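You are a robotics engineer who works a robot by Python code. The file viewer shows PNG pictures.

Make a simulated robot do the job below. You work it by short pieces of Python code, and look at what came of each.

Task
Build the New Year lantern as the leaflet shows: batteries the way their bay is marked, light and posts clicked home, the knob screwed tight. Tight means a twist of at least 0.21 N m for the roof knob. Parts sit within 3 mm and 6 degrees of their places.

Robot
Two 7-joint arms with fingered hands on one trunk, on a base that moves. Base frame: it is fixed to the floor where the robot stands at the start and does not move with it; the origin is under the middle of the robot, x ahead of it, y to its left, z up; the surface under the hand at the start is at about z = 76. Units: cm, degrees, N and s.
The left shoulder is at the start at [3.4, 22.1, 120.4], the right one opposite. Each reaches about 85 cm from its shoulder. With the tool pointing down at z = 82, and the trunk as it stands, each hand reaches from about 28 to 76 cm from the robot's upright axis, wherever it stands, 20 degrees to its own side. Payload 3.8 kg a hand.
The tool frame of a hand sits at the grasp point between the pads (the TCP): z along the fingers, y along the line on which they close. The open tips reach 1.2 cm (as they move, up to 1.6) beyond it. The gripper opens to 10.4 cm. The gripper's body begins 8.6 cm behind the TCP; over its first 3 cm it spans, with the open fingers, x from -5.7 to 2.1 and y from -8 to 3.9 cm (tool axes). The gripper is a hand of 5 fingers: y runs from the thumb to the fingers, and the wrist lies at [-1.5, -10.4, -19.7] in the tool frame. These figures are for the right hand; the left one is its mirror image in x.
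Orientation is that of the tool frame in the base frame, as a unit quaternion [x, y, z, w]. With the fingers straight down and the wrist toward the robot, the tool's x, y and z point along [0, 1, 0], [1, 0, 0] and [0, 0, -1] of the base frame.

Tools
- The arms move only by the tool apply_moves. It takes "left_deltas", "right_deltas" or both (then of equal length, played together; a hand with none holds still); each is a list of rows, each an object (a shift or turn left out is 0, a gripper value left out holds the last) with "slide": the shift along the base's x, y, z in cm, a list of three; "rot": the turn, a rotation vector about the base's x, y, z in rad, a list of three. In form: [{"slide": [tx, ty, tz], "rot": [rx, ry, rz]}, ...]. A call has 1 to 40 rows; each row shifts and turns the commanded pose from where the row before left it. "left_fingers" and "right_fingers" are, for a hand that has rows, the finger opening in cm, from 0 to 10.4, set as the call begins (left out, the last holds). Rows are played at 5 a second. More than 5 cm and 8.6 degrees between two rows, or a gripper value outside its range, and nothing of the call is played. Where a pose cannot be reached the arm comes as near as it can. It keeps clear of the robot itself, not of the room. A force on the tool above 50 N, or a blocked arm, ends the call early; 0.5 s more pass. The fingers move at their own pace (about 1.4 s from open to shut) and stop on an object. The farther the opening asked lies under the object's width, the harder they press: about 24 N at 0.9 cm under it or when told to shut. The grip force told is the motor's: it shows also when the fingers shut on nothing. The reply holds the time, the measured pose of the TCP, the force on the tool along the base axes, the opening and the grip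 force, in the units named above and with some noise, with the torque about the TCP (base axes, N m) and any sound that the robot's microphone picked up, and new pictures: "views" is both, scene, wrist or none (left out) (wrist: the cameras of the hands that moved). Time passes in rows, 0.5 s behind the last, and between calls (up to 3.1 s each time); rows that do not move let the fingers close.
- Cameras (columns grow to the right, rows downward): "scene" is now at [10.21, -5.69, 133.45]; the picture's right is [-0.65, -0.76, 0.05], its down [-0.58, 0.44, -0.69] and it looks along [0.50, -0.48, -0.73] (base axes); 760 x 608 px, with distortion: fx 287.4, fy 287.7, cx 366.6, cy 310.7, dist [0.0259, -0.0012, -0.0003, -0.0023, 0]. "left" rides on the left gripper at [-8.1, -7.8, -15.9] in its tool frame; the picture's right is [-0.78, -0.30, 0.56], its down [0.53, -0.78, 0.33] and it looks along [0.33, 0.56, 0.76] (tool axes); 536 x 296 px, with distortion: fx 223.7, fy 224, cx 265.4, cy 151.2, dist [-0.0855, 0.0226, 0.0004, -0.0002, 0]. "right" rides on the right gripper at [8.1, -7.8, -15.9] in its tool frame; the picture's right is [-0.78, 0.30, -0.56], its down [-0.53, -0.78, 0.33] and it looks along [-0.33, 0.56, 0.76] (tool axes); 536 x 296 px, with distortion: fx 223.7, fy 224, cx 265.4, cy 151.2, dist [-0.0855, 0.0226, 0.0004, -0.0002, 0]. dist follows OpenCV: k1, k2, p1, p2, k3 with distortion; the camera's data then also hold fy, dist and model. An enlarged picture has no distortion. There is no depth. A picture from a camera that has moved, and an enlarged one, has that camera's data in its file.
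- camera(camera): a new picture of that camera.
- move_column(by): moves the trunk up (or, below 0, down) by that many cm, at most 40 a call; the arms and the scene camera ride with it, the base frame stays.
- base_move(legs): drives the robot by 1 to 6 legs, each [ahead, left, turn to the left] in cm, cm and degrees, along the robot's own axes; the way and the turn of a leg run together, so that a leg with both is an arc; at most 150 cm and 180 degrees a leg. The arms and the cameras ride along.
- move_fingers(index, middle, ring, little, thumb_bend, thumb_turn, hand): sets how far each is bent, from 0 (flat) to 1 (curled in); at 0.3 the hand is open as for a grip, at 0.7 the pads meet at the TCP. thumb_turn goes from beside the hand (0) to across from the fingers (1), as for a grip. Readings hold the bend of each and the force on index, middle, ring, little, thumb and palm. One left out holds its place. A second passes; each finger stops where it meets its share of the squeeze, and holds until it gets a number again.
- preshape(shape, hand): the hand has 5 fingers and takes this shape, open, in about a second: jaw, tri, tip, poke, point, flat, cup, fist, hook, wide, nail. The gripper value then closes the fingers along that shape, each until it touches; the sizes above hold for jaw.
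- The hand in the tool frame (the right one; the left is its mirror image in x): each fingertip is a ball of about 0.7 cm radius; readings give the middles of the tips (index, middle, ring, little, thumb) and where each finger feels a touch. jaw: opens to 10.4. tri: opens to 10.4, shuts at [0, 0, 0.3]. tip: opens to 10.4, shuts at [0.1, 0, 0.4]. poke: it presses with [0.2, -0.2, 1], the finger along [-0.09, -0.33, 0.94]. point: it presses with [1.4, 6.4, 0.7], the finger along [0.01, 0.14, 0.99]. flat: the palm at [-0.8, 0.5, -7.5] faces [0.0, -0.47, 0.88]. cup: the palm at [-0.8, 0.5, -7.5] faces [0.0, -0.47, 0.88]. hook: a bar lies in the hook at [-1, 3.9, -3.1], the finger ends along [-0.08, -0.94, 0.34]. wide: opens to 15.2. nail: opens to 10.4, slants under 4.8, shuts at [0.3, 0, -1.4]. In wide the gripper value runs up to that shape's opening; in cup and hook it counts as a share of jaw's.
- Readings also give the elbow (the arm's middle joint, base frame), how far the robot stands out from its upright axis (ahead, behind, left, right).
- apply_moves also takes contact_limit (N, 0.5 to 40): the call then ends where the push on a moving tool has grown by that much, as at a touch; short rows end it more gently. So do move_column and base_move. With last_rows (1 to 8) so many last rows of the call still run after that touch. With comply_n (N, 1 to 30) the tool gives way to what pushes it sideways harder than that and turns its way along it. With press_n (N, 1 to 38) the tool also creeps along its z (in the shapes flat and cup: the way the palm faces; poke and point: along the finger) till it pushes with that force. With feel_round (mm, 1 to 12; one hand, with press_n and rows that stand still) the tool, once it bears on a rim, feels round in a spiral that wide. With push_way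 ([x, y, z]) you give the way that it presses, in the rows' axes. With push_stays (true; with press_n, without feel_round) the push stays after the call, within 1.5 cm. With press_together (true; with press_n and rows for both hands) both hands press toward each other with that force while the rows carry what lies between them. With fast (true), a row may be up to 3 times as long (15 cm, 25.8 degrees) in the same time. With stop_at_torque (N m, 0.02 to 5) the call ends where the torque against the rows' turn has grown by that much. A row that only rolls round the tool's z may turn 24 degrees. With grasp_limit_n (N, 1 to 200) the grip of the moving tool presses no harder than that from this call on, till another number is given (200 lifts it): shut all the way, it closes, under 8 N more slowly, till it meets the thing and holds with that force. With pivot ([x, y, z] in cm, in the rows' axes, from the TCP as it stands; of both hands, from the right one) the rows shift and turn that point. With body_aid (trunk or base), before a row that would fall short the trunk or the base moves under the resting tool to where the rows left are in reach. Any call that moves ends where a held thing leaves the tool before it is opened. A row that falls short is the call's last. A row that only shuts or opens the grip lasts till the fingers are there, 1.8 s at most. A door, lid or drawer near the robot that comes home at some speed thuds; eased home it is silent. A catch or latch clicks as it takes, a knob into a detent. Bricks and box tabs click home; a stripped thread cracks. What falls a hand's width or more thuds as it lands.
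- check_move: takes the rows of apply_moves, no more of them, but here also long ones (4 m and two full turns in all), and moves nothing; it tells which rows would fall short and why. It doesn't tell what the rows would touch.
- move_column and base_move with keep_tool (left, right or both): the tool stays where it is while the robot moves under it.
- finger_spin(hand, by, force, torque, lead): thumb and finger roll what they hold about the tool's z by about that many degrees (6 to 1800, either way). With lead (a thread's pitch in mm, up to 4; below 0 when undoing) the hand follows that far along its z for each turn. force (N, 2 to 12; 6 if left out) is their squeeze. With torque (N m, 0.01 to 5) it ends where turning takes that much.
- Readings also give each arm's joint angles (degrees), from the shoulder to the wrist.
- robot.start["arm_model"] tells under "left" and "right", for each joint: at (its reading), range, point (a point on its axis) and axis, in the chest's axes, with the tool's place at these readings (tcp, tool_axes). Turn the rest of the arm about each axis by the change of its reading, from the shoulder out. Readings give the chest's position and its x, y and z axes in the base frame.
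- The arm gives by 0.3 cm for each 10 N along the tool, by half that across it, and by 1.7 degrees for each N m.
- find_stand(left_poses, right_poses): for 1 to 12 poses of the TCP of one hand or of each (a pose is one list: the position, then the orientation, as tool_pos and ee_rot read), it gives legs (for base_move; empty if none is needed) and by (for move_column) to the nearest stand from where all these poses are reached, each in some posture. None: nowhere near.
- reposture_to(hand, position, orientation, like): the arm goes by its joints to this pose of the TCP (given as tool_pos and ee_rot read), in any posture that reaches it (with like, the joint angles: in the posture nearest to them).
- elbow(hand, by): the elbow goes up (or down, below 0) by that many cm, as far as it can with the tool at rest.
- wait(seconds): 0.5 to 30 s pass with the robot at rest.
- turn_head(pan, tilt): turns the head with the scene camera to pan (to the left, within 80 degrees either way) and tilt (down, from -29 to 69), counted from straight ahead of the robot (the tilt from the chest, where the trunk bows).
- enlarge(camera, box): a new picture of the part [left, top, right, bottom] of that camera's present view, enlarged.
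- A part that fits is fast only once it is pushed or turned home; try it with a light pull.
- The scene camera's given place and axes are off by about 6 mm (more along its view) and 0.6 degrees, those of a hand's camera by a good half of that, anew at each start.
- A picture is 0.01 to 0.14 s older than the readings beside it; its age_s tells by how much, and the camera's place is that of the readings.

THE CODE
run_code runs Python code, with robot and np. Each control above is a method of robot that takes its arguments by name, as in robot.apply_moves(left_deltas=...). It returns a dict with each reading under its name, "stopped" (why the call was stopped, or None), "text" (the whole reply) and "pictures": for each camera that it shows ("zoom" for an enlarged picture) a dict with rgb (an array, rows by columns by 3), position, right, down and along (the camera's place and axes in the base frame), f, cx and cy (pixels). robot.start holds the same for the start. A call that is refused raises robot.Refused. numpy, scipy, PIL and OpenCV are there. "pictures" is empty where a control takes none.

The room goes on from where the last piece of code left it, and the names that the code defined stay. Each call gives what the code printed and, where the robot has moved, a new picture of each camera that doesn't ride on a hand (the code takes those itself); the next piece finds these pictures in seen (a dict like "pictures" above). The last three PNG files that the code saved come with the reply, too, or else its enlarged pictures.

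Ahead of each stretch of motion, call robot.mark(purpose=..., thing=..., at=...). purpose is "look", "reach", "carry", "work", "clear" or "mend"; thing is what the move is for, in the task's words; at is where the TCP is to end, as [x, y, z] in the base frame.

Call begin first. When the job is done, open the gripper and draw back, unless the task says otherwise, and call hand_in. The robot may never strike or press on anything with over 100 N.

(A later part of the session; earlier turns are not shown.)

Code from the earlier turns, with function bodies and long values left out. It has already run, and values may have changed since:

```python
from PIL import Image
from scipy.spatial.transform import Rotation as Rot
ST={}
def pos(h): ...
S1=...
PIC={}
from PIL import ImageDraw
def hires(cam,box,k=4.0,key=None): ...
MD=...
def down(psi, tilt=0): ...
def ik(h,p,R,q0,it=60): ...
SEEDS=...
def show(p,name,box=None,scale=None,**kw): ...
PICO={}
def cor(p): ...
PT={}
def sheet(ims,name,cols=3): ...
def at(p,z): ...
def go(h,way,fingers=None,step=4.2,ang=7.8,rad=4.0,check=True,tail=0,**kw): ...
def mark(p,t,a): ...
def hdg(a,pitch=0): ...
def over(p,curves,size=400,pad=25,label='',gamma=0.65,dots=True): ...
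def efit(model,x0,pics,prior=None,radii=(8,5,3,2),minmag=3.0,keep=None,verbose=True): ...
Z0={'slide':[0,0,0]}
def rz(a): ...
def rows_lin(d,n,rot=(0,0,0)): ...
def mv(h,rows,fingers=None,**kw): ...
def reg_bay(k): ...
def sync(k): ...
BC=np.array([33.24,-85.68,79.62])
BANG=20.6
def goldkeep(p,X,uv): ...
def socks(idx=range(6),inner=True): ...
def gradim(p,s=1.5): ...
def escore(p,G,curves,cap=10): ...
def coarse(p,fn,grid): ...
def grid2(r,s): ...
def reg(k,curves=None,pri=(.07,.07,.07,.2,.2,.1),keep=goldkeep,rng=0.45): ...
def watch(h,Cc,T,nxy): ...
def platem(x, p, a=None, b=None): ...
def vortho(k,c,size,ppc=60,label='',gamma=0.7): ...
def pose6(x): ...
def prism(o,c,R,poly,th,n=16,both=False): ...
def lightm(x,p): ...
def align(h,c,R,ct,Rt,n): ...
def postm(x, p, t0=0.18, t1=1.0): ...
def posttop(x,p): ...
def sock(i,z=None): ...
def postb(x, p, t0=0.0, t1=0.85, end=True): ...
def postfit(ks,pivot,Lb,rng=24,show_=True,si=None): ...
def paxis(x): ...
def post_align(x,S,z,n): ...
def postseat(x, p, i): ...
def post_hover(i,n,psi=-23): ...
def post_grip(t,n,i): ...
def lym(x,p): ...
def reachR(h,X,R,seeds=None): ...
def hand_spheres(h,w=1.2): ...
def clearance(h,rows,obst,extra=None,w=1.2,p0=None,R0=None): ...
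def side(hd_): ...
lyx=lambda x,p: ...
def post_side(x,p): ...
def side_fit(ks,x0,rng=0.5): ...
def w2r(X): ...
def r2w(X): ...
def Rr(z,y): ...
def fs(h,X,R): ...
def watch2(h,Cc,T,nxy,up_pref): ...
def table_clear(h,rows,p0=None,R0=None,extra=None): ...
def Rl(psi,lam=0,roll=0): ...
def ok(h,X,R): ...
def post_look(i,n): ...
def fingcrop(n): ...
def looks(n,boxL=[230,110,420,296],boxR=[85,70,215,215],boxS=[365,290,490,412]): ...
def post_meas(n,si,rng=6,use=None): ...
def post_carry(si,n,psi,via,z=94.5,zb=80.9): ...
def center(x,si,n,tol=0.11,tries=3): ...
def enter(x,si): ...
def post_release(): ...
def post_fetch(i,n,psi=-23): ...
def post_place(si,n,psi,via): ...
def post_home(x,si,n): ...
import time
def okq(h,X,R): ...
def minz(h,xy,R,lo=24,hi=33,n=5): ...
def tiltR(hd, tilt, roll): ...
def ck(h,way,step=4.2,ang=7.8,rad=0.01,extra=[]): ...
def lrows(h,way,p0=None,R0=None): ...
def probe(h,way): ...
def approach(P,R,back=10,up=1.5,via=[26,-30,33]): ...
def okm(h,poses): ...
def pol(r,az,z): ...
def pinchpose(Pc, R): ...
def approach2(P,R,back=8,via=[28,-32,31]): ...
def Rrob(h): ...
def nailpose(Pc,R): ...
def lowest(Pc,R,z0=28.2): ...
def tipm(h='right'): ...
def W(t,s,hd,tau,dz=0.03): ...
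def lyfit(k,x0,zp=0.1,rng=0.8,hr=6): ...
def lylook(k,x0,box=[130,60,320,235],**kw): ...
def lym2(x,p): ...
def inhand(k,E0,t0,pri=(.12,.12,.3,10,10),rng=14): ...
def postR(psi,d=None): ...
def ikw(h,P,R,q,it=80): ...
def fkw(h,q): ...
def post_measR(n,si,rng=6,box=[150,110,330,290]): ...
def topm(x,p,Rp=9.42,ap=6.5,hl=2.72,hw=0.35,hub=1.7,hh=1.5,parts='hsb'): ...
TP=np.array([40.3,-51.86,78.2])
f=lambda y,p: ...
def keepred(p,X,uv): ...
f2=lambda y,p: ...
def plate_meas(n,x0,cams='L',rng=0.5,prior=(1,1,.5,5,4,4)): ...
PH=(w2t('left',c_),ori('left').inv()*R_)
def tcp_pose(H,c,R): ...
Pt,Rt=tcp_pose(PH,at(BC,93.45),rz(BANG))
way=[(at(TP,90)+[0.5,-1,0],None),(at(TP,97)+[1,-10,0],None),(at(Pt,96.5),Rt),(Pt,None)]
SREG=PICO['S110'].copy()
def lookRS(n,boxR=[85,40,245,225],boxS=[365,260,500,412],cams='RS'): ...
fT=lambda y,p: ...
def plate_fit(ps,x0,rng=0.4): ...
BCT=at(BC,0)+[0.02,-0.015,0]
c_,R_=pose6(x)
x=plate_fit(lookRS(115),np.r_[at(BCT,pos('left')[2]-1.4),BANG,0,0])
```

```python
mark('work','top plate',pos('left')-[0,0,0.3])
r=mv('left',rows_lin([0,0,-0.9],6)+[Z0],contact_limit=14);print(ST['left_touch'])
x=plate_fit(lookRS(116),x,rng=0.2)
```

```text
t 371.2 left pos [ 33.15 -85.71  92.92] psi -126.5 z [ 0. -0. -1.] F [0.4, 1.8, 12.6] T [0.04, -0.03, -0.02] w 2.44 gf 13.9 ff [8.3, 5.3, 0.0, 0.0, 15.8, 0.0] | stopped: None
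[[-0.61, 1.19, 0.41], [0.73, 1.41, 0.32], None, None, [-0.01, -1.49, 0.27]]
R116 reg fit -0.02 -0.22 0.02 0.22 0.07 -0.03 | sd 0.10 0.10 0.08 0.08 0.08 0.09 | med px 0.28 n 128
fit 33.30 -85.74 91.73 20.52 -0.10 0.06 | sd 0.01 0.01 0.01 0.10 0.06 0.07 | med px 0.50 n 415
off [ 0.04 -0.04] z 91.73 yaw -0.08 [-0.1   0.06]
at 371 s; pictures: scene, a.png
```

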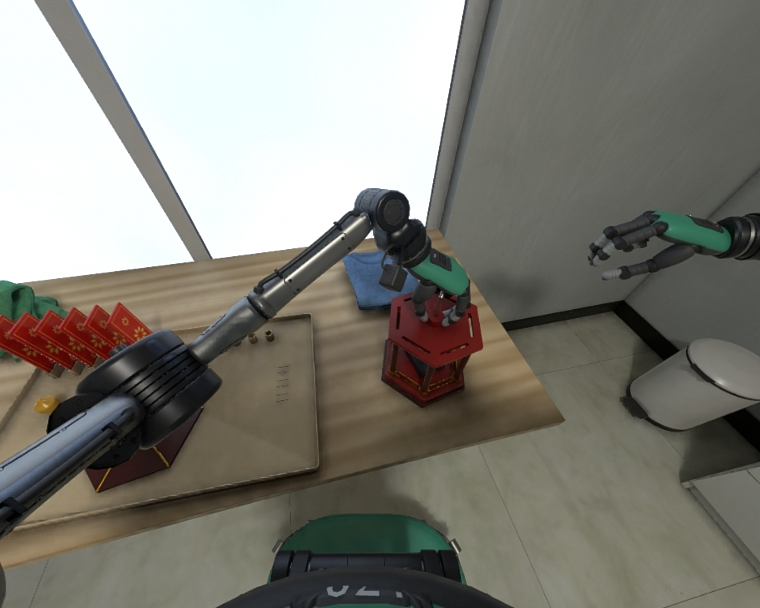

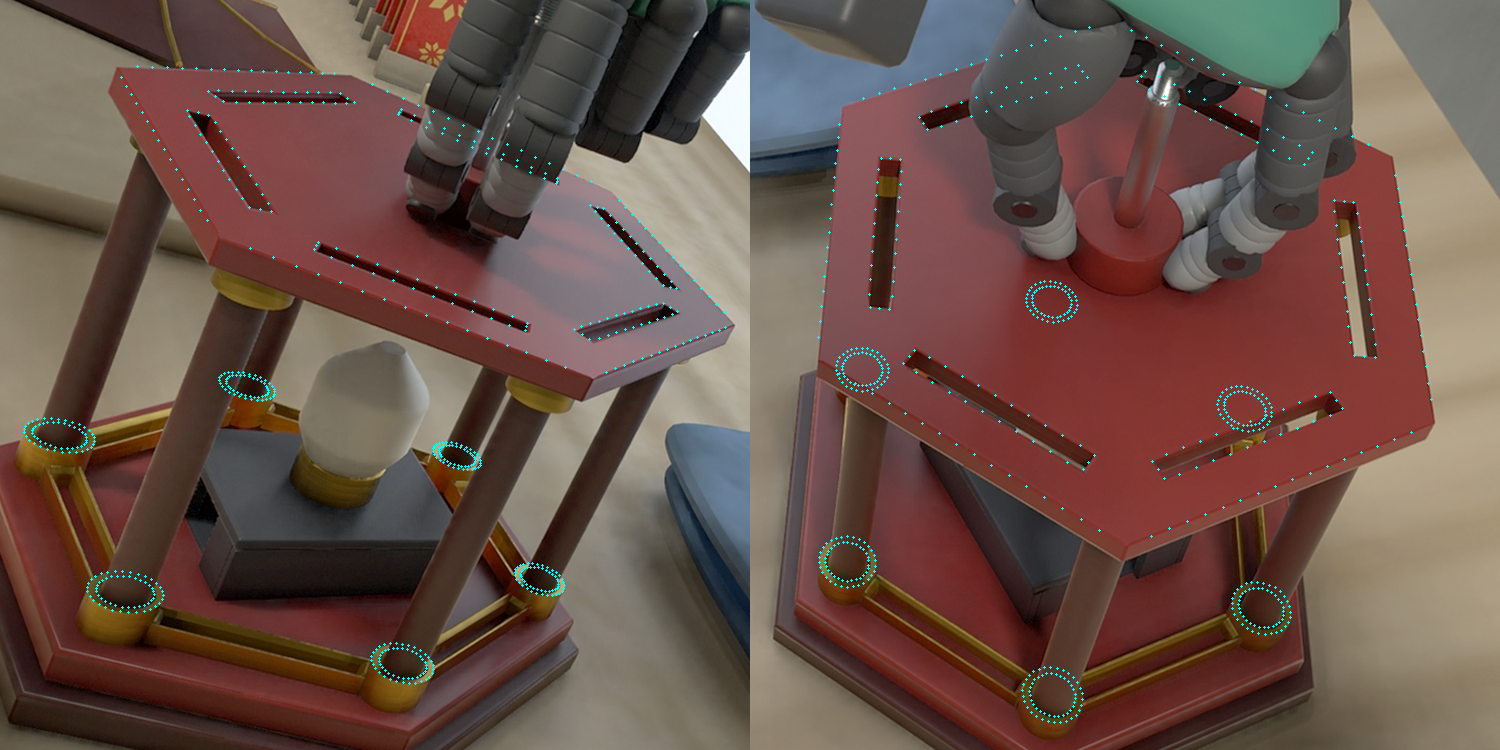

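```python
ks=['s1a','s1b','s1c','s1d','r0a','r0b','r0c','r0d','r0e','S1','R0','S2','L2','S3','L3','C0']
ims=[]
for k in ks:
    I=Image.fromarray(PIC[k]['rgb']);I.thumbnail((400,300));ImageDraw.Draw(I).text((3,3),k+str(PIC[k]['rgb'].shape),fill=(0,255,0));J=Image.new('RGB',(400,300));J.paste(I);ims.append(J)
sheet(ims,'a.png',4)
```

```text
Traceback (most recent call last):
  File "code187", line 4, in <module>
    I=Image.fromarray(PIC[k]['rgb']);I.thumbnail((400,300));ImageDraw.Draw(I).text((3,3),k+str(PIC[k]['rgb'].shape),fill=(0,255,0));J=Image.new('RGB',(400,300));J.paste(I);ims.append(J)
                      ~~~~~~^^^^^^^
KeyError: 'rgb'
at 371 s; pictures: none, as the robot has not moved
```

```python
ims=[]
for k in ks:
    if 'rgb' not in PIC[k]: print('no rgb',k);continue
    I=Image.fromarray(PIC[k]['rgb']);I.thumbnail((400,300));ImageDraw.Draw(I).text((3,3),k+str(PIC[k]['rgb'].shape),fill=(0,255,0));J=Image.new('RGB',(400,300));J.paste(I);ims.append(J)
sheet(ims,'a.png',4)
```

```text
no rgb C0
at 371 s; pictures: a.png
```

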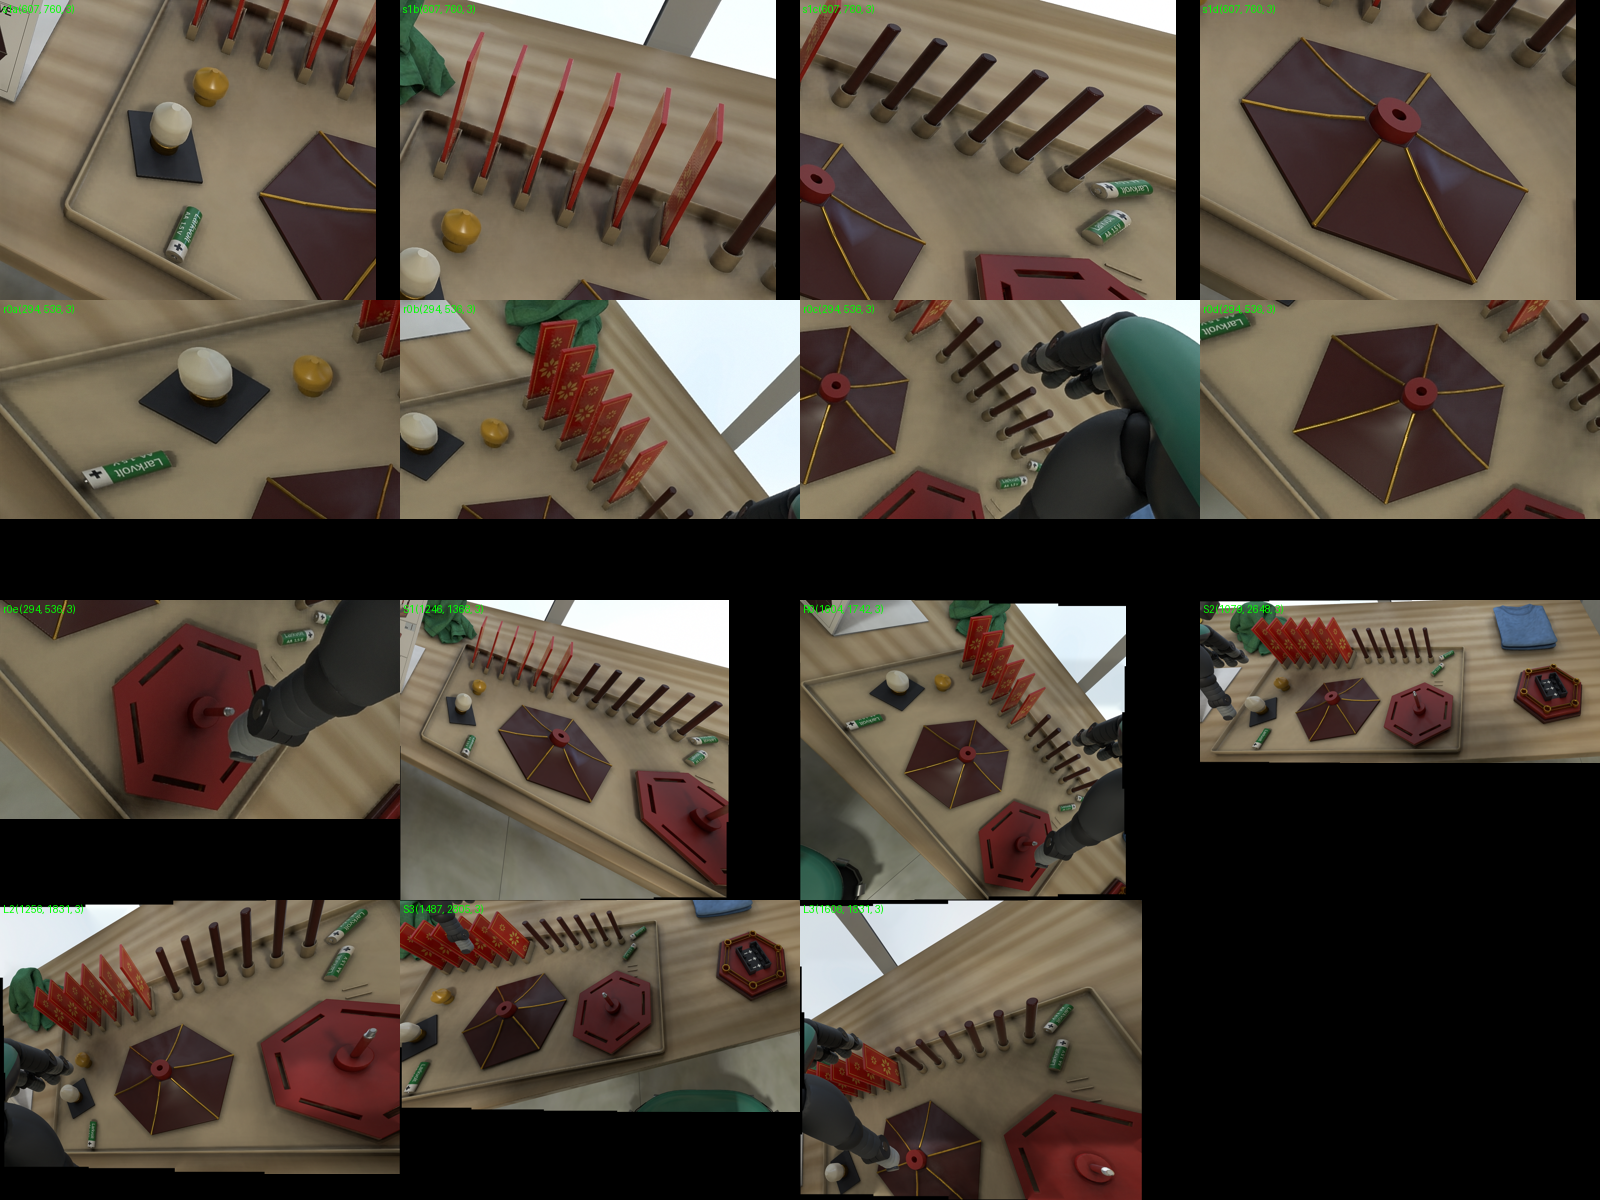

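```python
import os,glob
print([f for f in os.listdir('.') if not f.startswith('pic_')])
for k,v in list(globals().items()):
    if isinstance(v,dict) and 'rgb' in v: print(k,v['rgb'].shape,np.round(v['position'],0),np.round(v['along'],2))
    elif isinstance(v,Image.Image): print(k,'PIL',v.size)
print(cor('L2')['position'],cor('L3')['position'])
show(cor('L2'),'a.png',[100,150,700,650])
```

```text
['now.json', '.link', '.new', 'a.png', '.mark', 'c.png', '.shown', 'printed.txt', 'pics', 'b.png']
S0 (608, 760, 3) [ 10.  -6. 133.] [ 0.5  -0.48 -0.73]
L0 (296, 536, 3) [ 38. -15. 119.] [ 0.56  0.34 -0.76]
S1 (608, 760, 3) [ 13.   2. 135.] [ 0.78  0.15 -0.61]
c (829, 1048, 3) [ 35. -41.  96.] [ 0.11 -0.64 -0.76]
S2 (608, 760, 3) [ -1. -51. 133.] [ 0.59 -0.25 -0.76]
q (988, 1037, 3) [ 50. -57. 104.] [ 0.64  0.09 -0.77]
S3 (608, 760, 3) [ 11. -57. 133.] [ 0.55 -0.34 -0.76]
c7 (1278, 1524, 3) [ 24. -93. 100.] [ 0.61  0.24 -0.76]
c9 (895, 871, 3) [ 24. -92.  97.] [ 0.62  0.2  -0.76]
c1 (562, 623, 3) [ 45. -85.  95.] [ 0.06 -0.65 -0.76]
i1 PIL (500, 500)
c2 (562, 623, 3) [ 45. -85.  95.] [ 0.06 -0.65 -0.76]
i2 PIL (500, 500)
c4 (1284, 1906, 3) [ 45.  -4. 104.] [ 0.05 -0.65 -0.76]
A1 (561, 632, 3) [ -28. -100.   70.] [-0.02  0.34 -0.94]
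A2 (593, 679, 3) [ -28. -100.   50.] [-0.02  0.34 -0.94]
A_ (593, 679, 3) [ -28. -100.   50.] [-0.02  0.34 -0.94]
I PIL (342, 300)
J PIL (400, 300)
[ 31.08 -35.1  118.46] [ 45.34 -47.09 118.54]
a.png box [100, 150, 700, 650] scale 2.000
at 371 s; pictures: a.png
```

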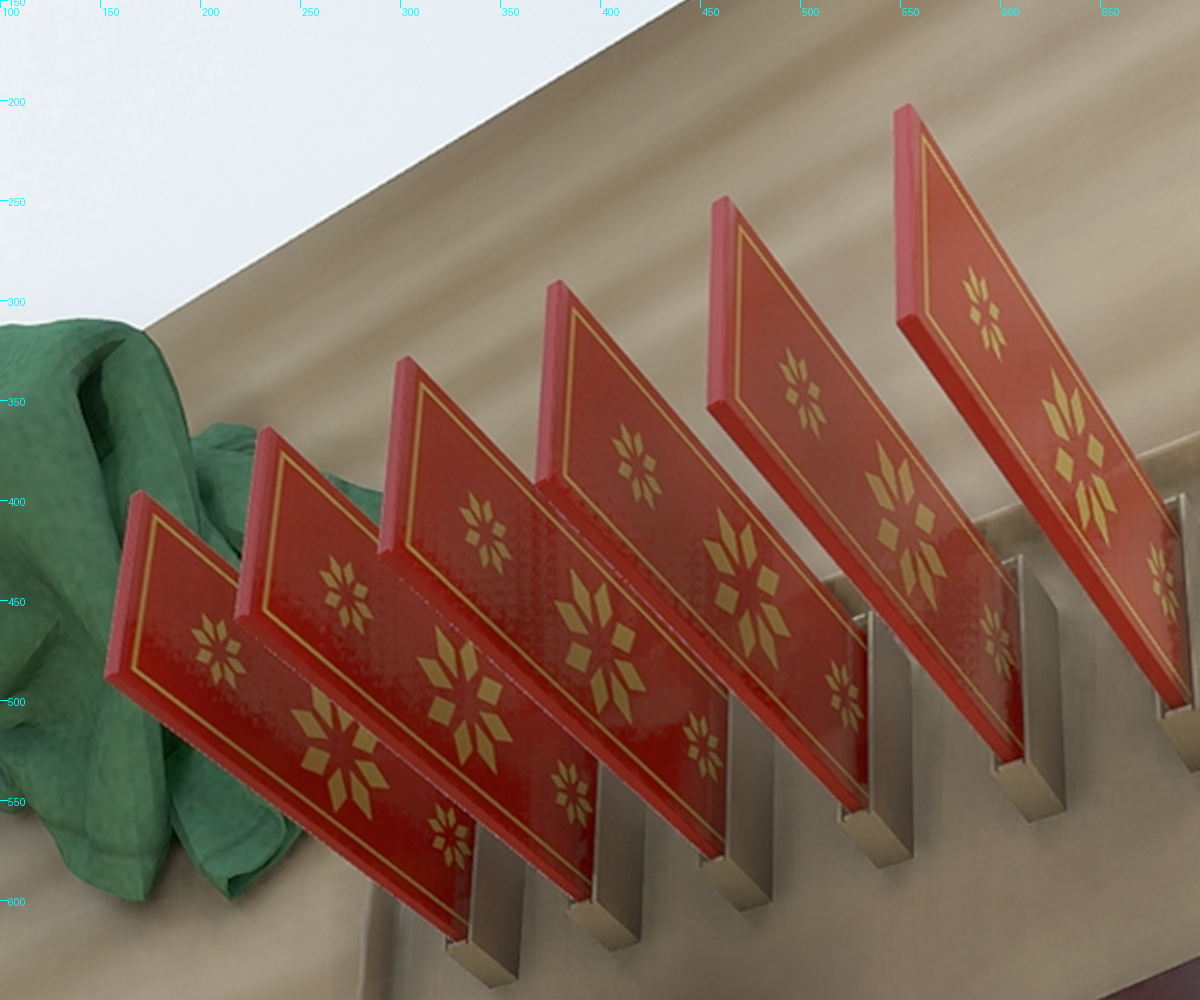

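```python
print(sorted(os.listdir('pics'))[:60],len(os.listdir('pics')))
show(PIC['s1b'],'a.png',[330,100,680,520])
show(S1,'b.png')
```

```text
['000_left.json', '000_left.png', '000_right.json', '000_right.png', '000_scene.json', '000_scene.png', '001_scene.json', '001_scene.png', '002_zoom.json', '002_zoom.png', '003_zoom.json', '003_zoom.png', '004_zoom.json', '004_zoom.png', '005_left.json', '005_left.png', '006_right.json', '006_right.png', '008_scene.json', '008_scene.png', '011_scene.json', '011_scene.png', '012_scene.json', '012_scene.png', '013_zoom.json', '013_zoom.png', '014_zoom.json', '014_zoom.png', '015_zoom.json', '015_zoom.png', '016_zoom.json', '016_zoom.png', '017_zoom.json', '017_zoom.png', '018_zoom.json', '018_zoom.png', '019_zoom.json', '019_zoom.png', '020_zoom.json', '020_zoom.png', '021_zoom.json', '021_zoom.png', '022_zoom.json', '022_zoom.png', '023_zoom.json', '023_zoom.png', '024_zoom.json', '024_zoom.png', '025_zoom.json', '025_zoom.png', '026_zoom.json', '026_zoom.png', '027_zoom.json', '027_zoom.png', '028_zoom.json', '028_zoom.png', '029_zoom.json', '029_zoom.png', '030_zoom.json', '030_zoom.png'] 3462
a.png box [330, 100, 680, 520] scale 2.381
b.png box [0, 0, 760, 608] scale 1.579
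at 371 s; pictures: a.png, b.png
```

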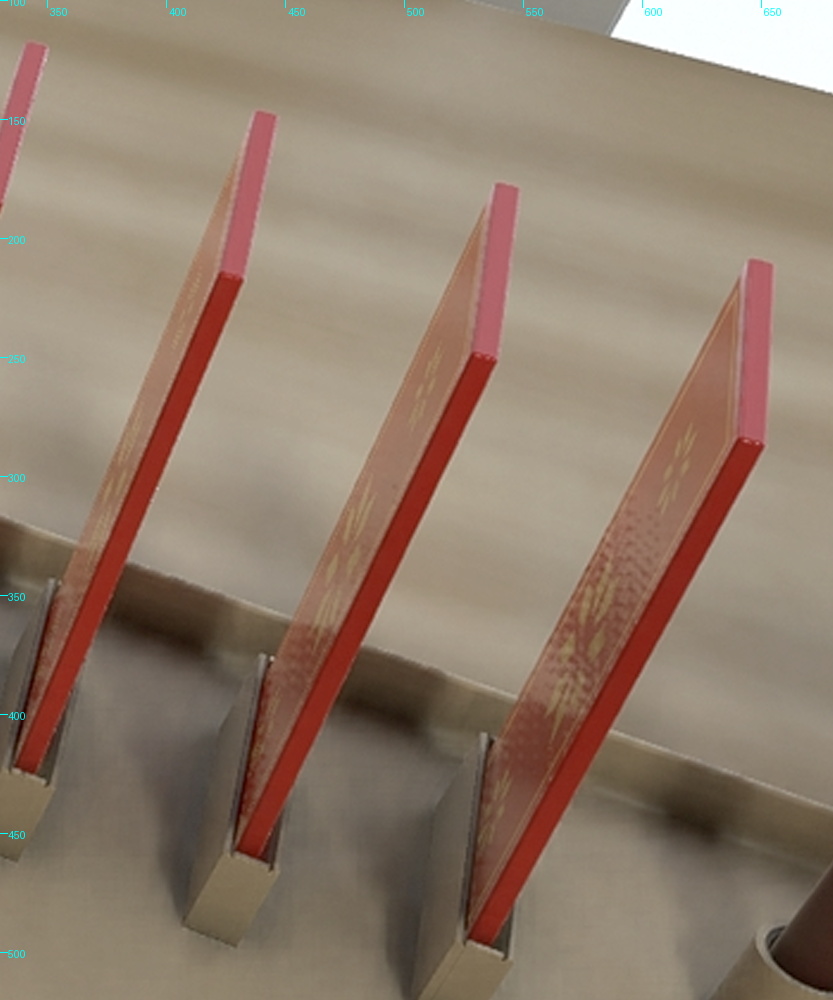

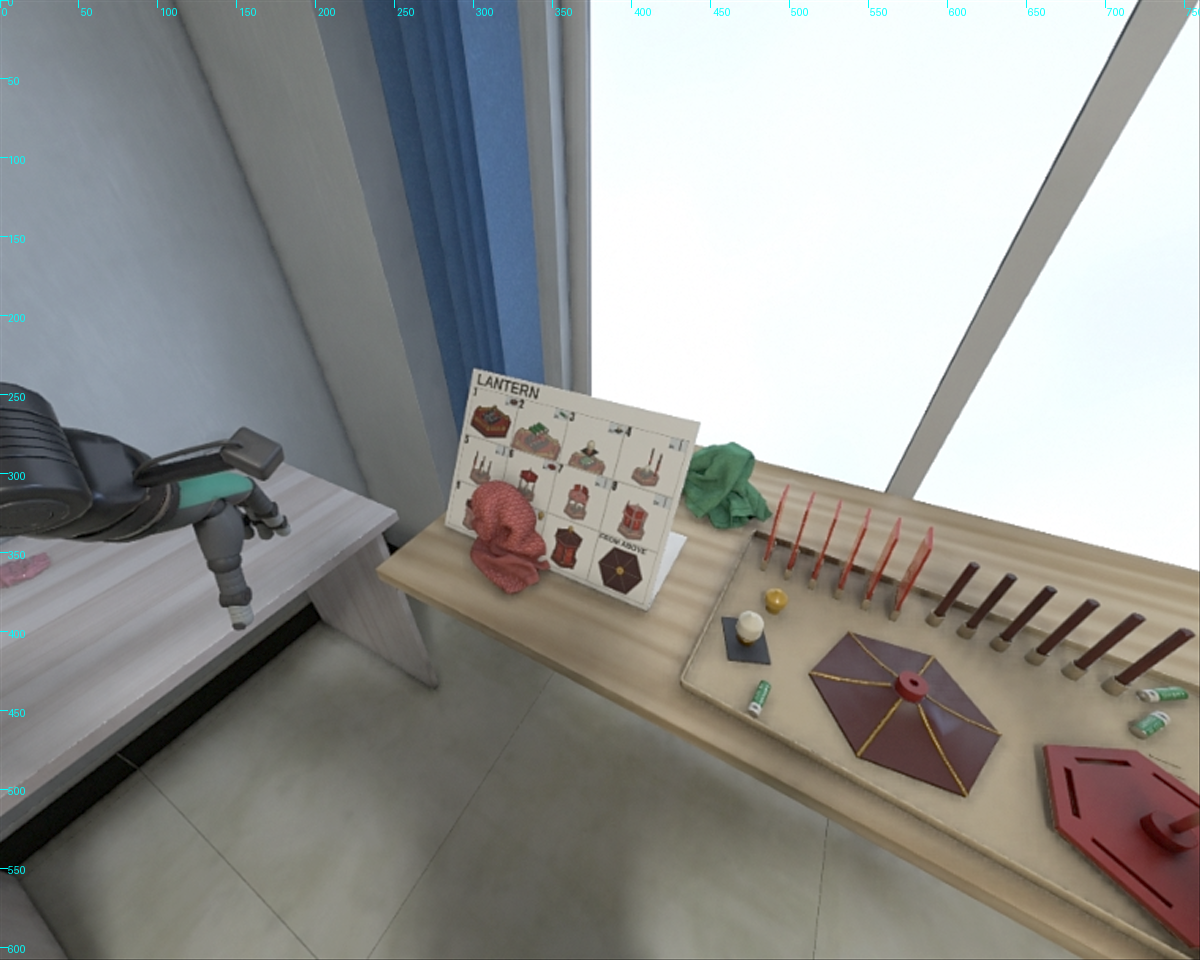

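```python
ims=[]
for i in range(13,22):
    I=Image.open('pics/%03d_zoom.png'%i).convert('RGB');I=I.resize((560,448));ImageDraw.Draw(I).text((3,3),str(i),fill=(0,255,0));ims.append(I)
sheet(ims,'a.png',3)
```

```text
at 371 s; pictures: a.png
```

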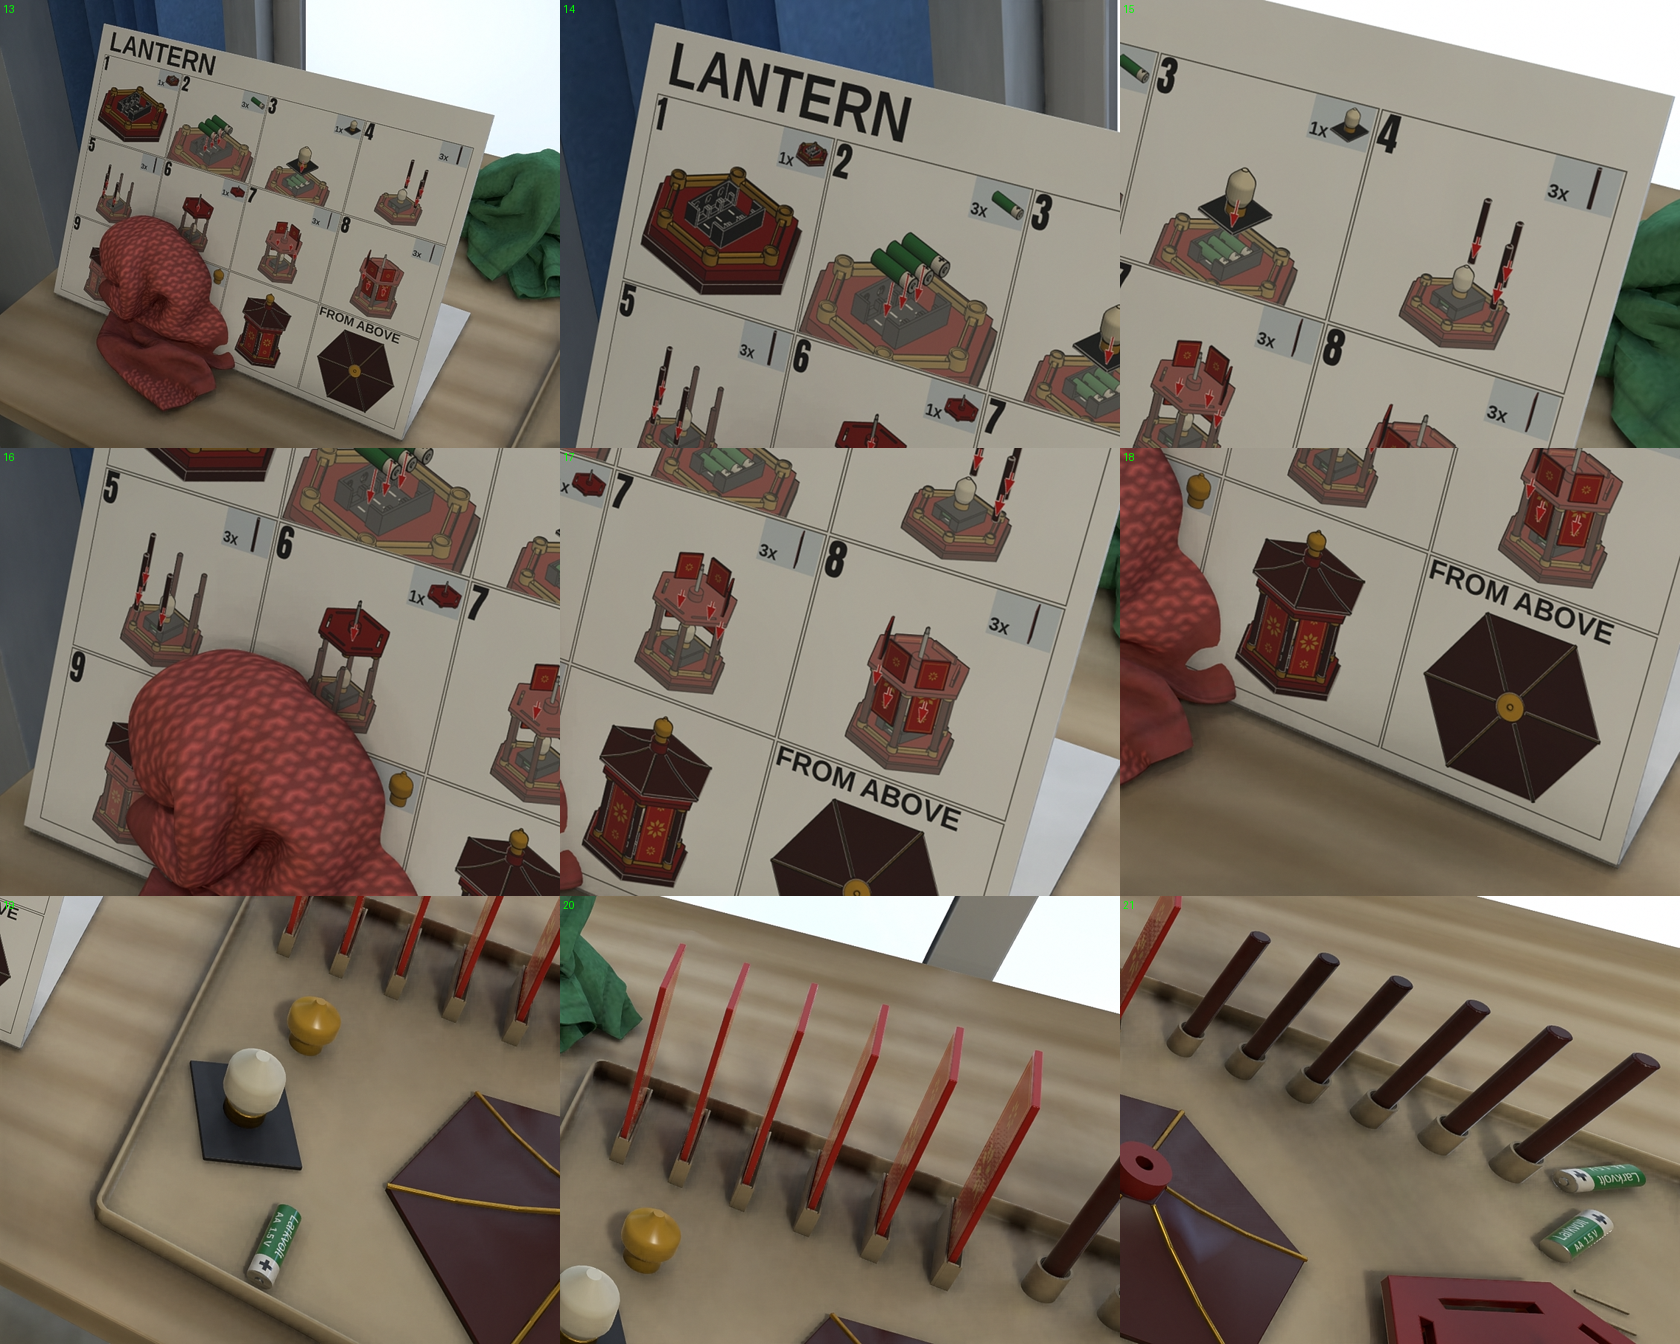

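```python
def slotc(i,z=91.73): return at(np.array([33.30,-85.73,0])+6.49*hdg(20.52+30+60*i),z)
def groovec(i,z=78.45): return at(BC+6.495*hdg(BANG+30+60*i),z)
p1=(PT['pan1f']+PT['pan1n'])/2;p6=(PT['pan6f']+PT['pan6n'])/2;PAN={j:at(p1+(p6-p1)*(j-1)/5,91.0) for j in range(1,7)};print(PAN)
def stand(h,poses):
    t=robot.find_stand(**{h+'_poses':[[float(v) for v in np.r_[X,R.as_quat()]] for X,R in poses]});return (t['legs'],t['by'])
for j in (6,3,1):
    print('pan',j,[(ps,stand('left',[(at(PAN[j],90.7),down(ps)),(at(PAN[j],95),down(ps))])) for ps in (67,-113)])
for i in (0,5,4,1,2,3):
    n=50.6+60*i
    print('side',i,[(round((ps+180)%360-180),stand('left',[(slotc(i,107),down(ps)),(slotc(i,93),down(ps))])) for ps in (n,n+180)])
```

```text
{1: array([ 74.52, -19.52,  91.  ]), 2: array([ 73.04, -23.02,  91.  ]), 3: array([ 71.56, -26.52,  91.  ]), 4: array([ 70.08, -30.02,  91.  ]), 5: array([ 68.6 , -33.52,  91.  ]), 6: array([ 67.12, -37.02,  91.  ])}
pan 6 [(67, ([], 0.0)), (-113, ([[0.0, 7.5, 0.0]], -10.0))]
pan 3 [(67, ([], -10.0)), (-113, ([[0.0, 22.5, 0.0]], -10.0))]
pan 1 [(67, ([[0.0, 7.5, 0.0]], 0.0)), (-113, ([[0.0, 22.5, 0.0]], -10.0))]
side 0 [(51, ([[0.0, -15.0, 0.0]], 0.0)), (-129, ([], 0.0))]
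side 5 [(-9, ([[0.0, -7.5, 0.0]], 0.0)), (171, ([[15.0, -15.0, 0.0]], -20.0))]
side 4 [(-69, ([[0.0, -7.5, 0.0]], 0.0)), (111, ([[7.5, -30.0, 0.0]], -10.0))]
side 1 [(111, ([[7.5, -7.5, 0.0]], -10.0)), (-69, ([], 0.0))]
side 2 [(171, ([[7.5, -7.5, 0.0]], -10.0)), (-9, ([], -10.0))]
side 3 [(-129, ([[0.0, 0.0, -15.0]], 0.0)), (51, ([[7.5, -15.0, 0.0]], -10.0))]
at 371 s; pictures: scene
```

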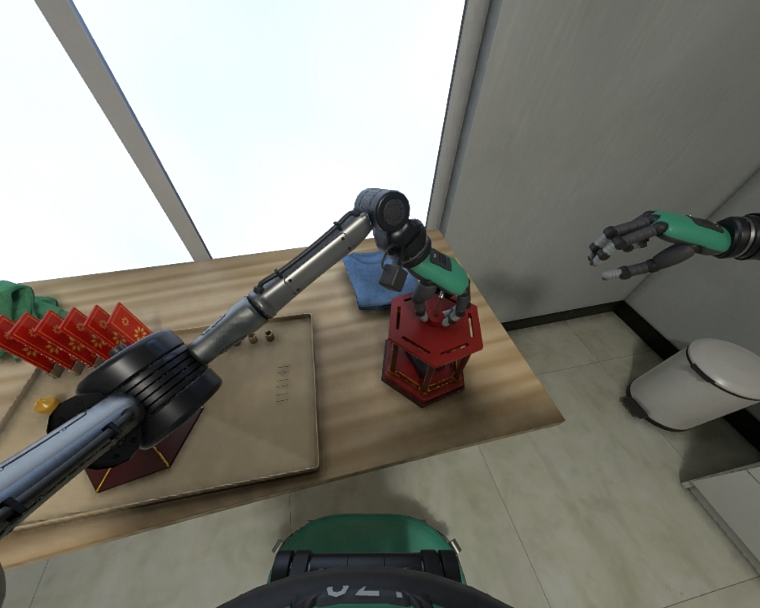

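```python
PS={0:-129.4,5:-9.4,4:-69.4,1:-69.4,2:-9.4,3:-129.4}
need=[(at(PAN[1],90.7),67),(at(PAN[1],95),67),(at(PAN[6],90.7),67)]+[(slotc(i,107.3),PS[i]) for i in PS]+[(slotc(i,93),PS[i]) for i in (4,3,5)]
print(stand('left',[(X,down(ps)) for X,ps in need]))
m=MD['left'];print(m['rg'],SEEDS['left'])
def chestof(bx,by,hd,dz=0):
    px,pz,pt=[np.interp(dz,[-27.5,-20,0,17],v) for v in([11.9,7.55,-0.5,-3],[89.2,98.74,120.6,137.7],[30.7,21.3,4.9,0])]
    Rb=rz(hd);return np.array([bx,by,0])+Rb.apply([px,0,pz]),(Rb*Rot.from_euler('y',pt,degrees=True)).as_matrix()
def margin(h,st,X,R,extra=4):
    cp,cR=chestof(*st);rg=MD[h]['rg'].copy();p=cR.T@(X-cp);Rm=cR.T@R.as_matrix();best=-9
    for mg in (0,8,16):
        MD[h]['rg']=rg+[[mg,-mg]];MD[h]['rg'][3]=[rg[3,0]+mg*1.6,rg[3,1]-mg/2]
        okk=any(ik(h,p,Rm,s,40)[1]==0 for s in SEEDS[h][:3])
        if not okk: break
        best=mg
    MD[h]['rg']=rg;return best
t0=time.time()
for st in [(1.5,-51.5,-32,0),(1.5,-51.5,-50,0),(1.5,-51.5,-60,0),(4,-52,-50,0),(4,-52,-60,0),(4,-52,-60,8),(4,-52,-60,-8),(5,-49,-60,0),(5,-49,-70,0)]:
    print(st,[margin('left',st,X,down(ps)) for X,ps in need],round(time.time()-t0))
```

```text
([[0.0, 0.0, -15.0]], -10.0)
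[[ -66.  170.]
 [ -23.  147.]
 [-147.  147.]
 [   2.  144.]
 [-164.  164.]
 [-115.  115.]
 [-172.  172.]] [[45.2, 107.9, -42.7, 136.6, 63.3, -63.2, 70.6], [50.66, -4.22, -47.17, 105.59, 3.97, -114.62, 48.87], [40, 50, -40, 70, 40, -60, 0]]
(1.5, -51.5, -32, 0) [16, 16, 16, 16, 16, 16, 16, 8, 16, 16, 16, 16] 0
(1.5, -51.5, -50, 0) [16, 16, 16, 16, 16, 16, 16, 16, 16, 16, 16, 16] 1
(1.5, -51.5, -60, 0) [16, 16, 16, 16, 16, 16, 0, 16, 16, 16, 16, 16] 1
(4, -52, -50, 0) [16, 16, 16, 16, 16, 16, 8, 16, 16, 16, 16, 16] 1
(4, -52, -60, 0) [16, 16, 16, 16, 16, 16, 0, 16, 16, 16, 16, 16] 2
(4, -52, -60, 8) [16, 16, 16, 16, 16, 16, 0, 16, 16, 16, 16, 16] 2
(4, -52, -60, -8) [8, 8, 8, 16, 8, 16, 0, 8, 16, 16, 16, 16] 3
(5, -49, -60, 0) [16, 16, 16, 16, 16, 16, 8, 16, 16, 16, 16, 16] 3
(5, -49, -70, 0) [8, 8, 8, 16, 16, 16, -9, 16, 16, 16, 16, 16] 4
at 371 s; pictures: scene
```

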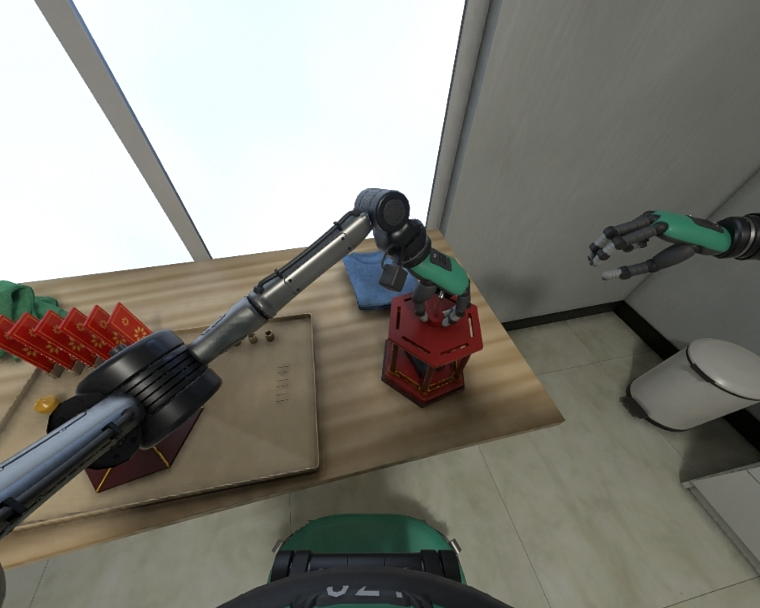

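```python
def trip(j,i,ps=None,zh=107.3):
    ps=PS[i] if ps is None else ps
    w=[(at(pos('left'),102),None),(np.array([48,-66,102.]),down(-70)),(np.array([60,-48,98.]),down(10)),(at(PAN[j],96),down(67)),(at(PAN[j],90.7),None),(at(PAN[j],95),None),(np.array([58,-48,101.]),down(67+(ps-67)*0.33)),(np.array([47,-68,107.]),down(67+(ps-67)*0.7)),(slotc(i,zh),down(ps)),(slotc(i,93),None)]
    return robot.check_move(left_deltas=lrows('left',w))['text'].split('\n')[0][:230]
for j,i in ((6,0),(5,5),(4,4),(3,1),(2,2),(1,3)): print(j,i,trip(j,i))
```

```text
6 0 every row is in reach
5 5 every row is in reach
4 4 every row is in reach
3 1 every row is in reach
2 2 every row is in reach
1 3 every row is in reach
at 371 s; pictures: scene
```

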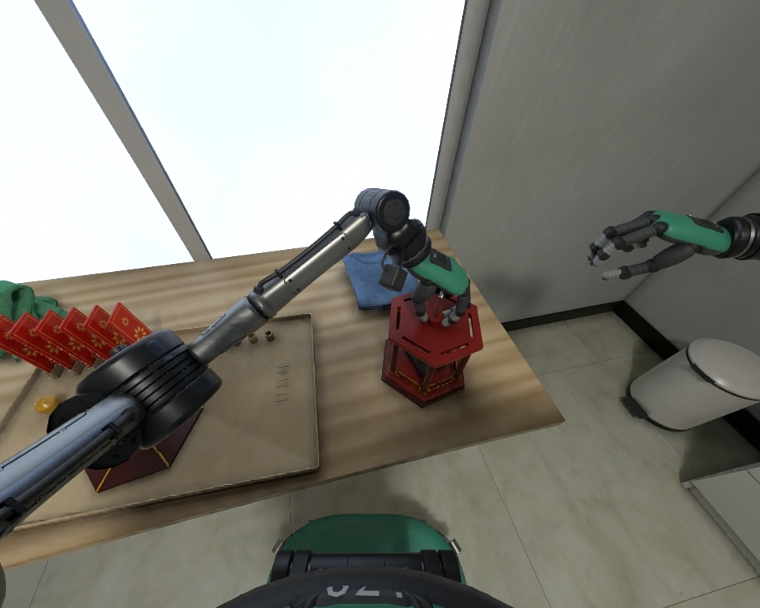

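```python
mark('clear','top plate',at(pos('left'),101.5))
r=mv('left',[{'slide':[0,0,0.45]},{'slide':[0,0,0.2]},{'slide':[0,0,1.5]},{'slide':[0,0,3]},{'slide':[0,0,3.2]}],fingers=5.0)
mark('reach','panel',at(PAN[6],90.7))
way=[(at(pos('left'),102.5)+[2,3,0],None),(np.array([48,-66,102.]),down(-70)),(np.array([60,-48,98.]),down(15)),(at(PAN[6],95.5),down(67)),(at(PAN[6],93.2),None)]
r=go('left',way,fingers=1.7,rad=5);print(ST['left_joint angles'],ST['left_fingertips'])
hires('left',[200,90,460,296],4,'L117');sync('L117');show(cor('L117'),'a.png')
hires('scene',[0,270,180,400],6,'S117');PICO['S117']=SREG.copy();show(cor('S117'),'b.png')
```

```text
t 372.8 left pos [ 33.22 -85.47 100.72] psi -126.1 z [ 0.    0.01 -1.  ] F [0.2, 0.4, -0.5] T [-0.02, 0.03, 0.01] w 4.97 gf 0.2 ff [0.0, 0.0, 0.0, 0.0, 0.1, 0.1] | stopped: None
t 379.1 left pos [ 67.   -37.36  92.98] psi 66.8 z [ 0. -0. -1.] F [0.0, 1.1, 0.5] T [0.0, -0.01, 0.0] w 1.58 gf 0.0 ff [0.0, 0.1, 0.0, 0.0, 0.0, 0.0] | stopped: None
[50.4, 58.5, -43.3, 91.0, 34.1, -113.5, 111.7] [[-0.94, 1.59, 0.44], [0.86, 1.56, 0.4], [2.46, -0.66, -5.5], [3.62, -0.85, -6.22], [0.08, -1.63, 0.28]]
a.png box [0, 0, 1134, 888] scale 1.058
b.png box [0, 0, 1040, 767] scale 1.154
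at 379 s; pictures: scene, a.png, b.png
```

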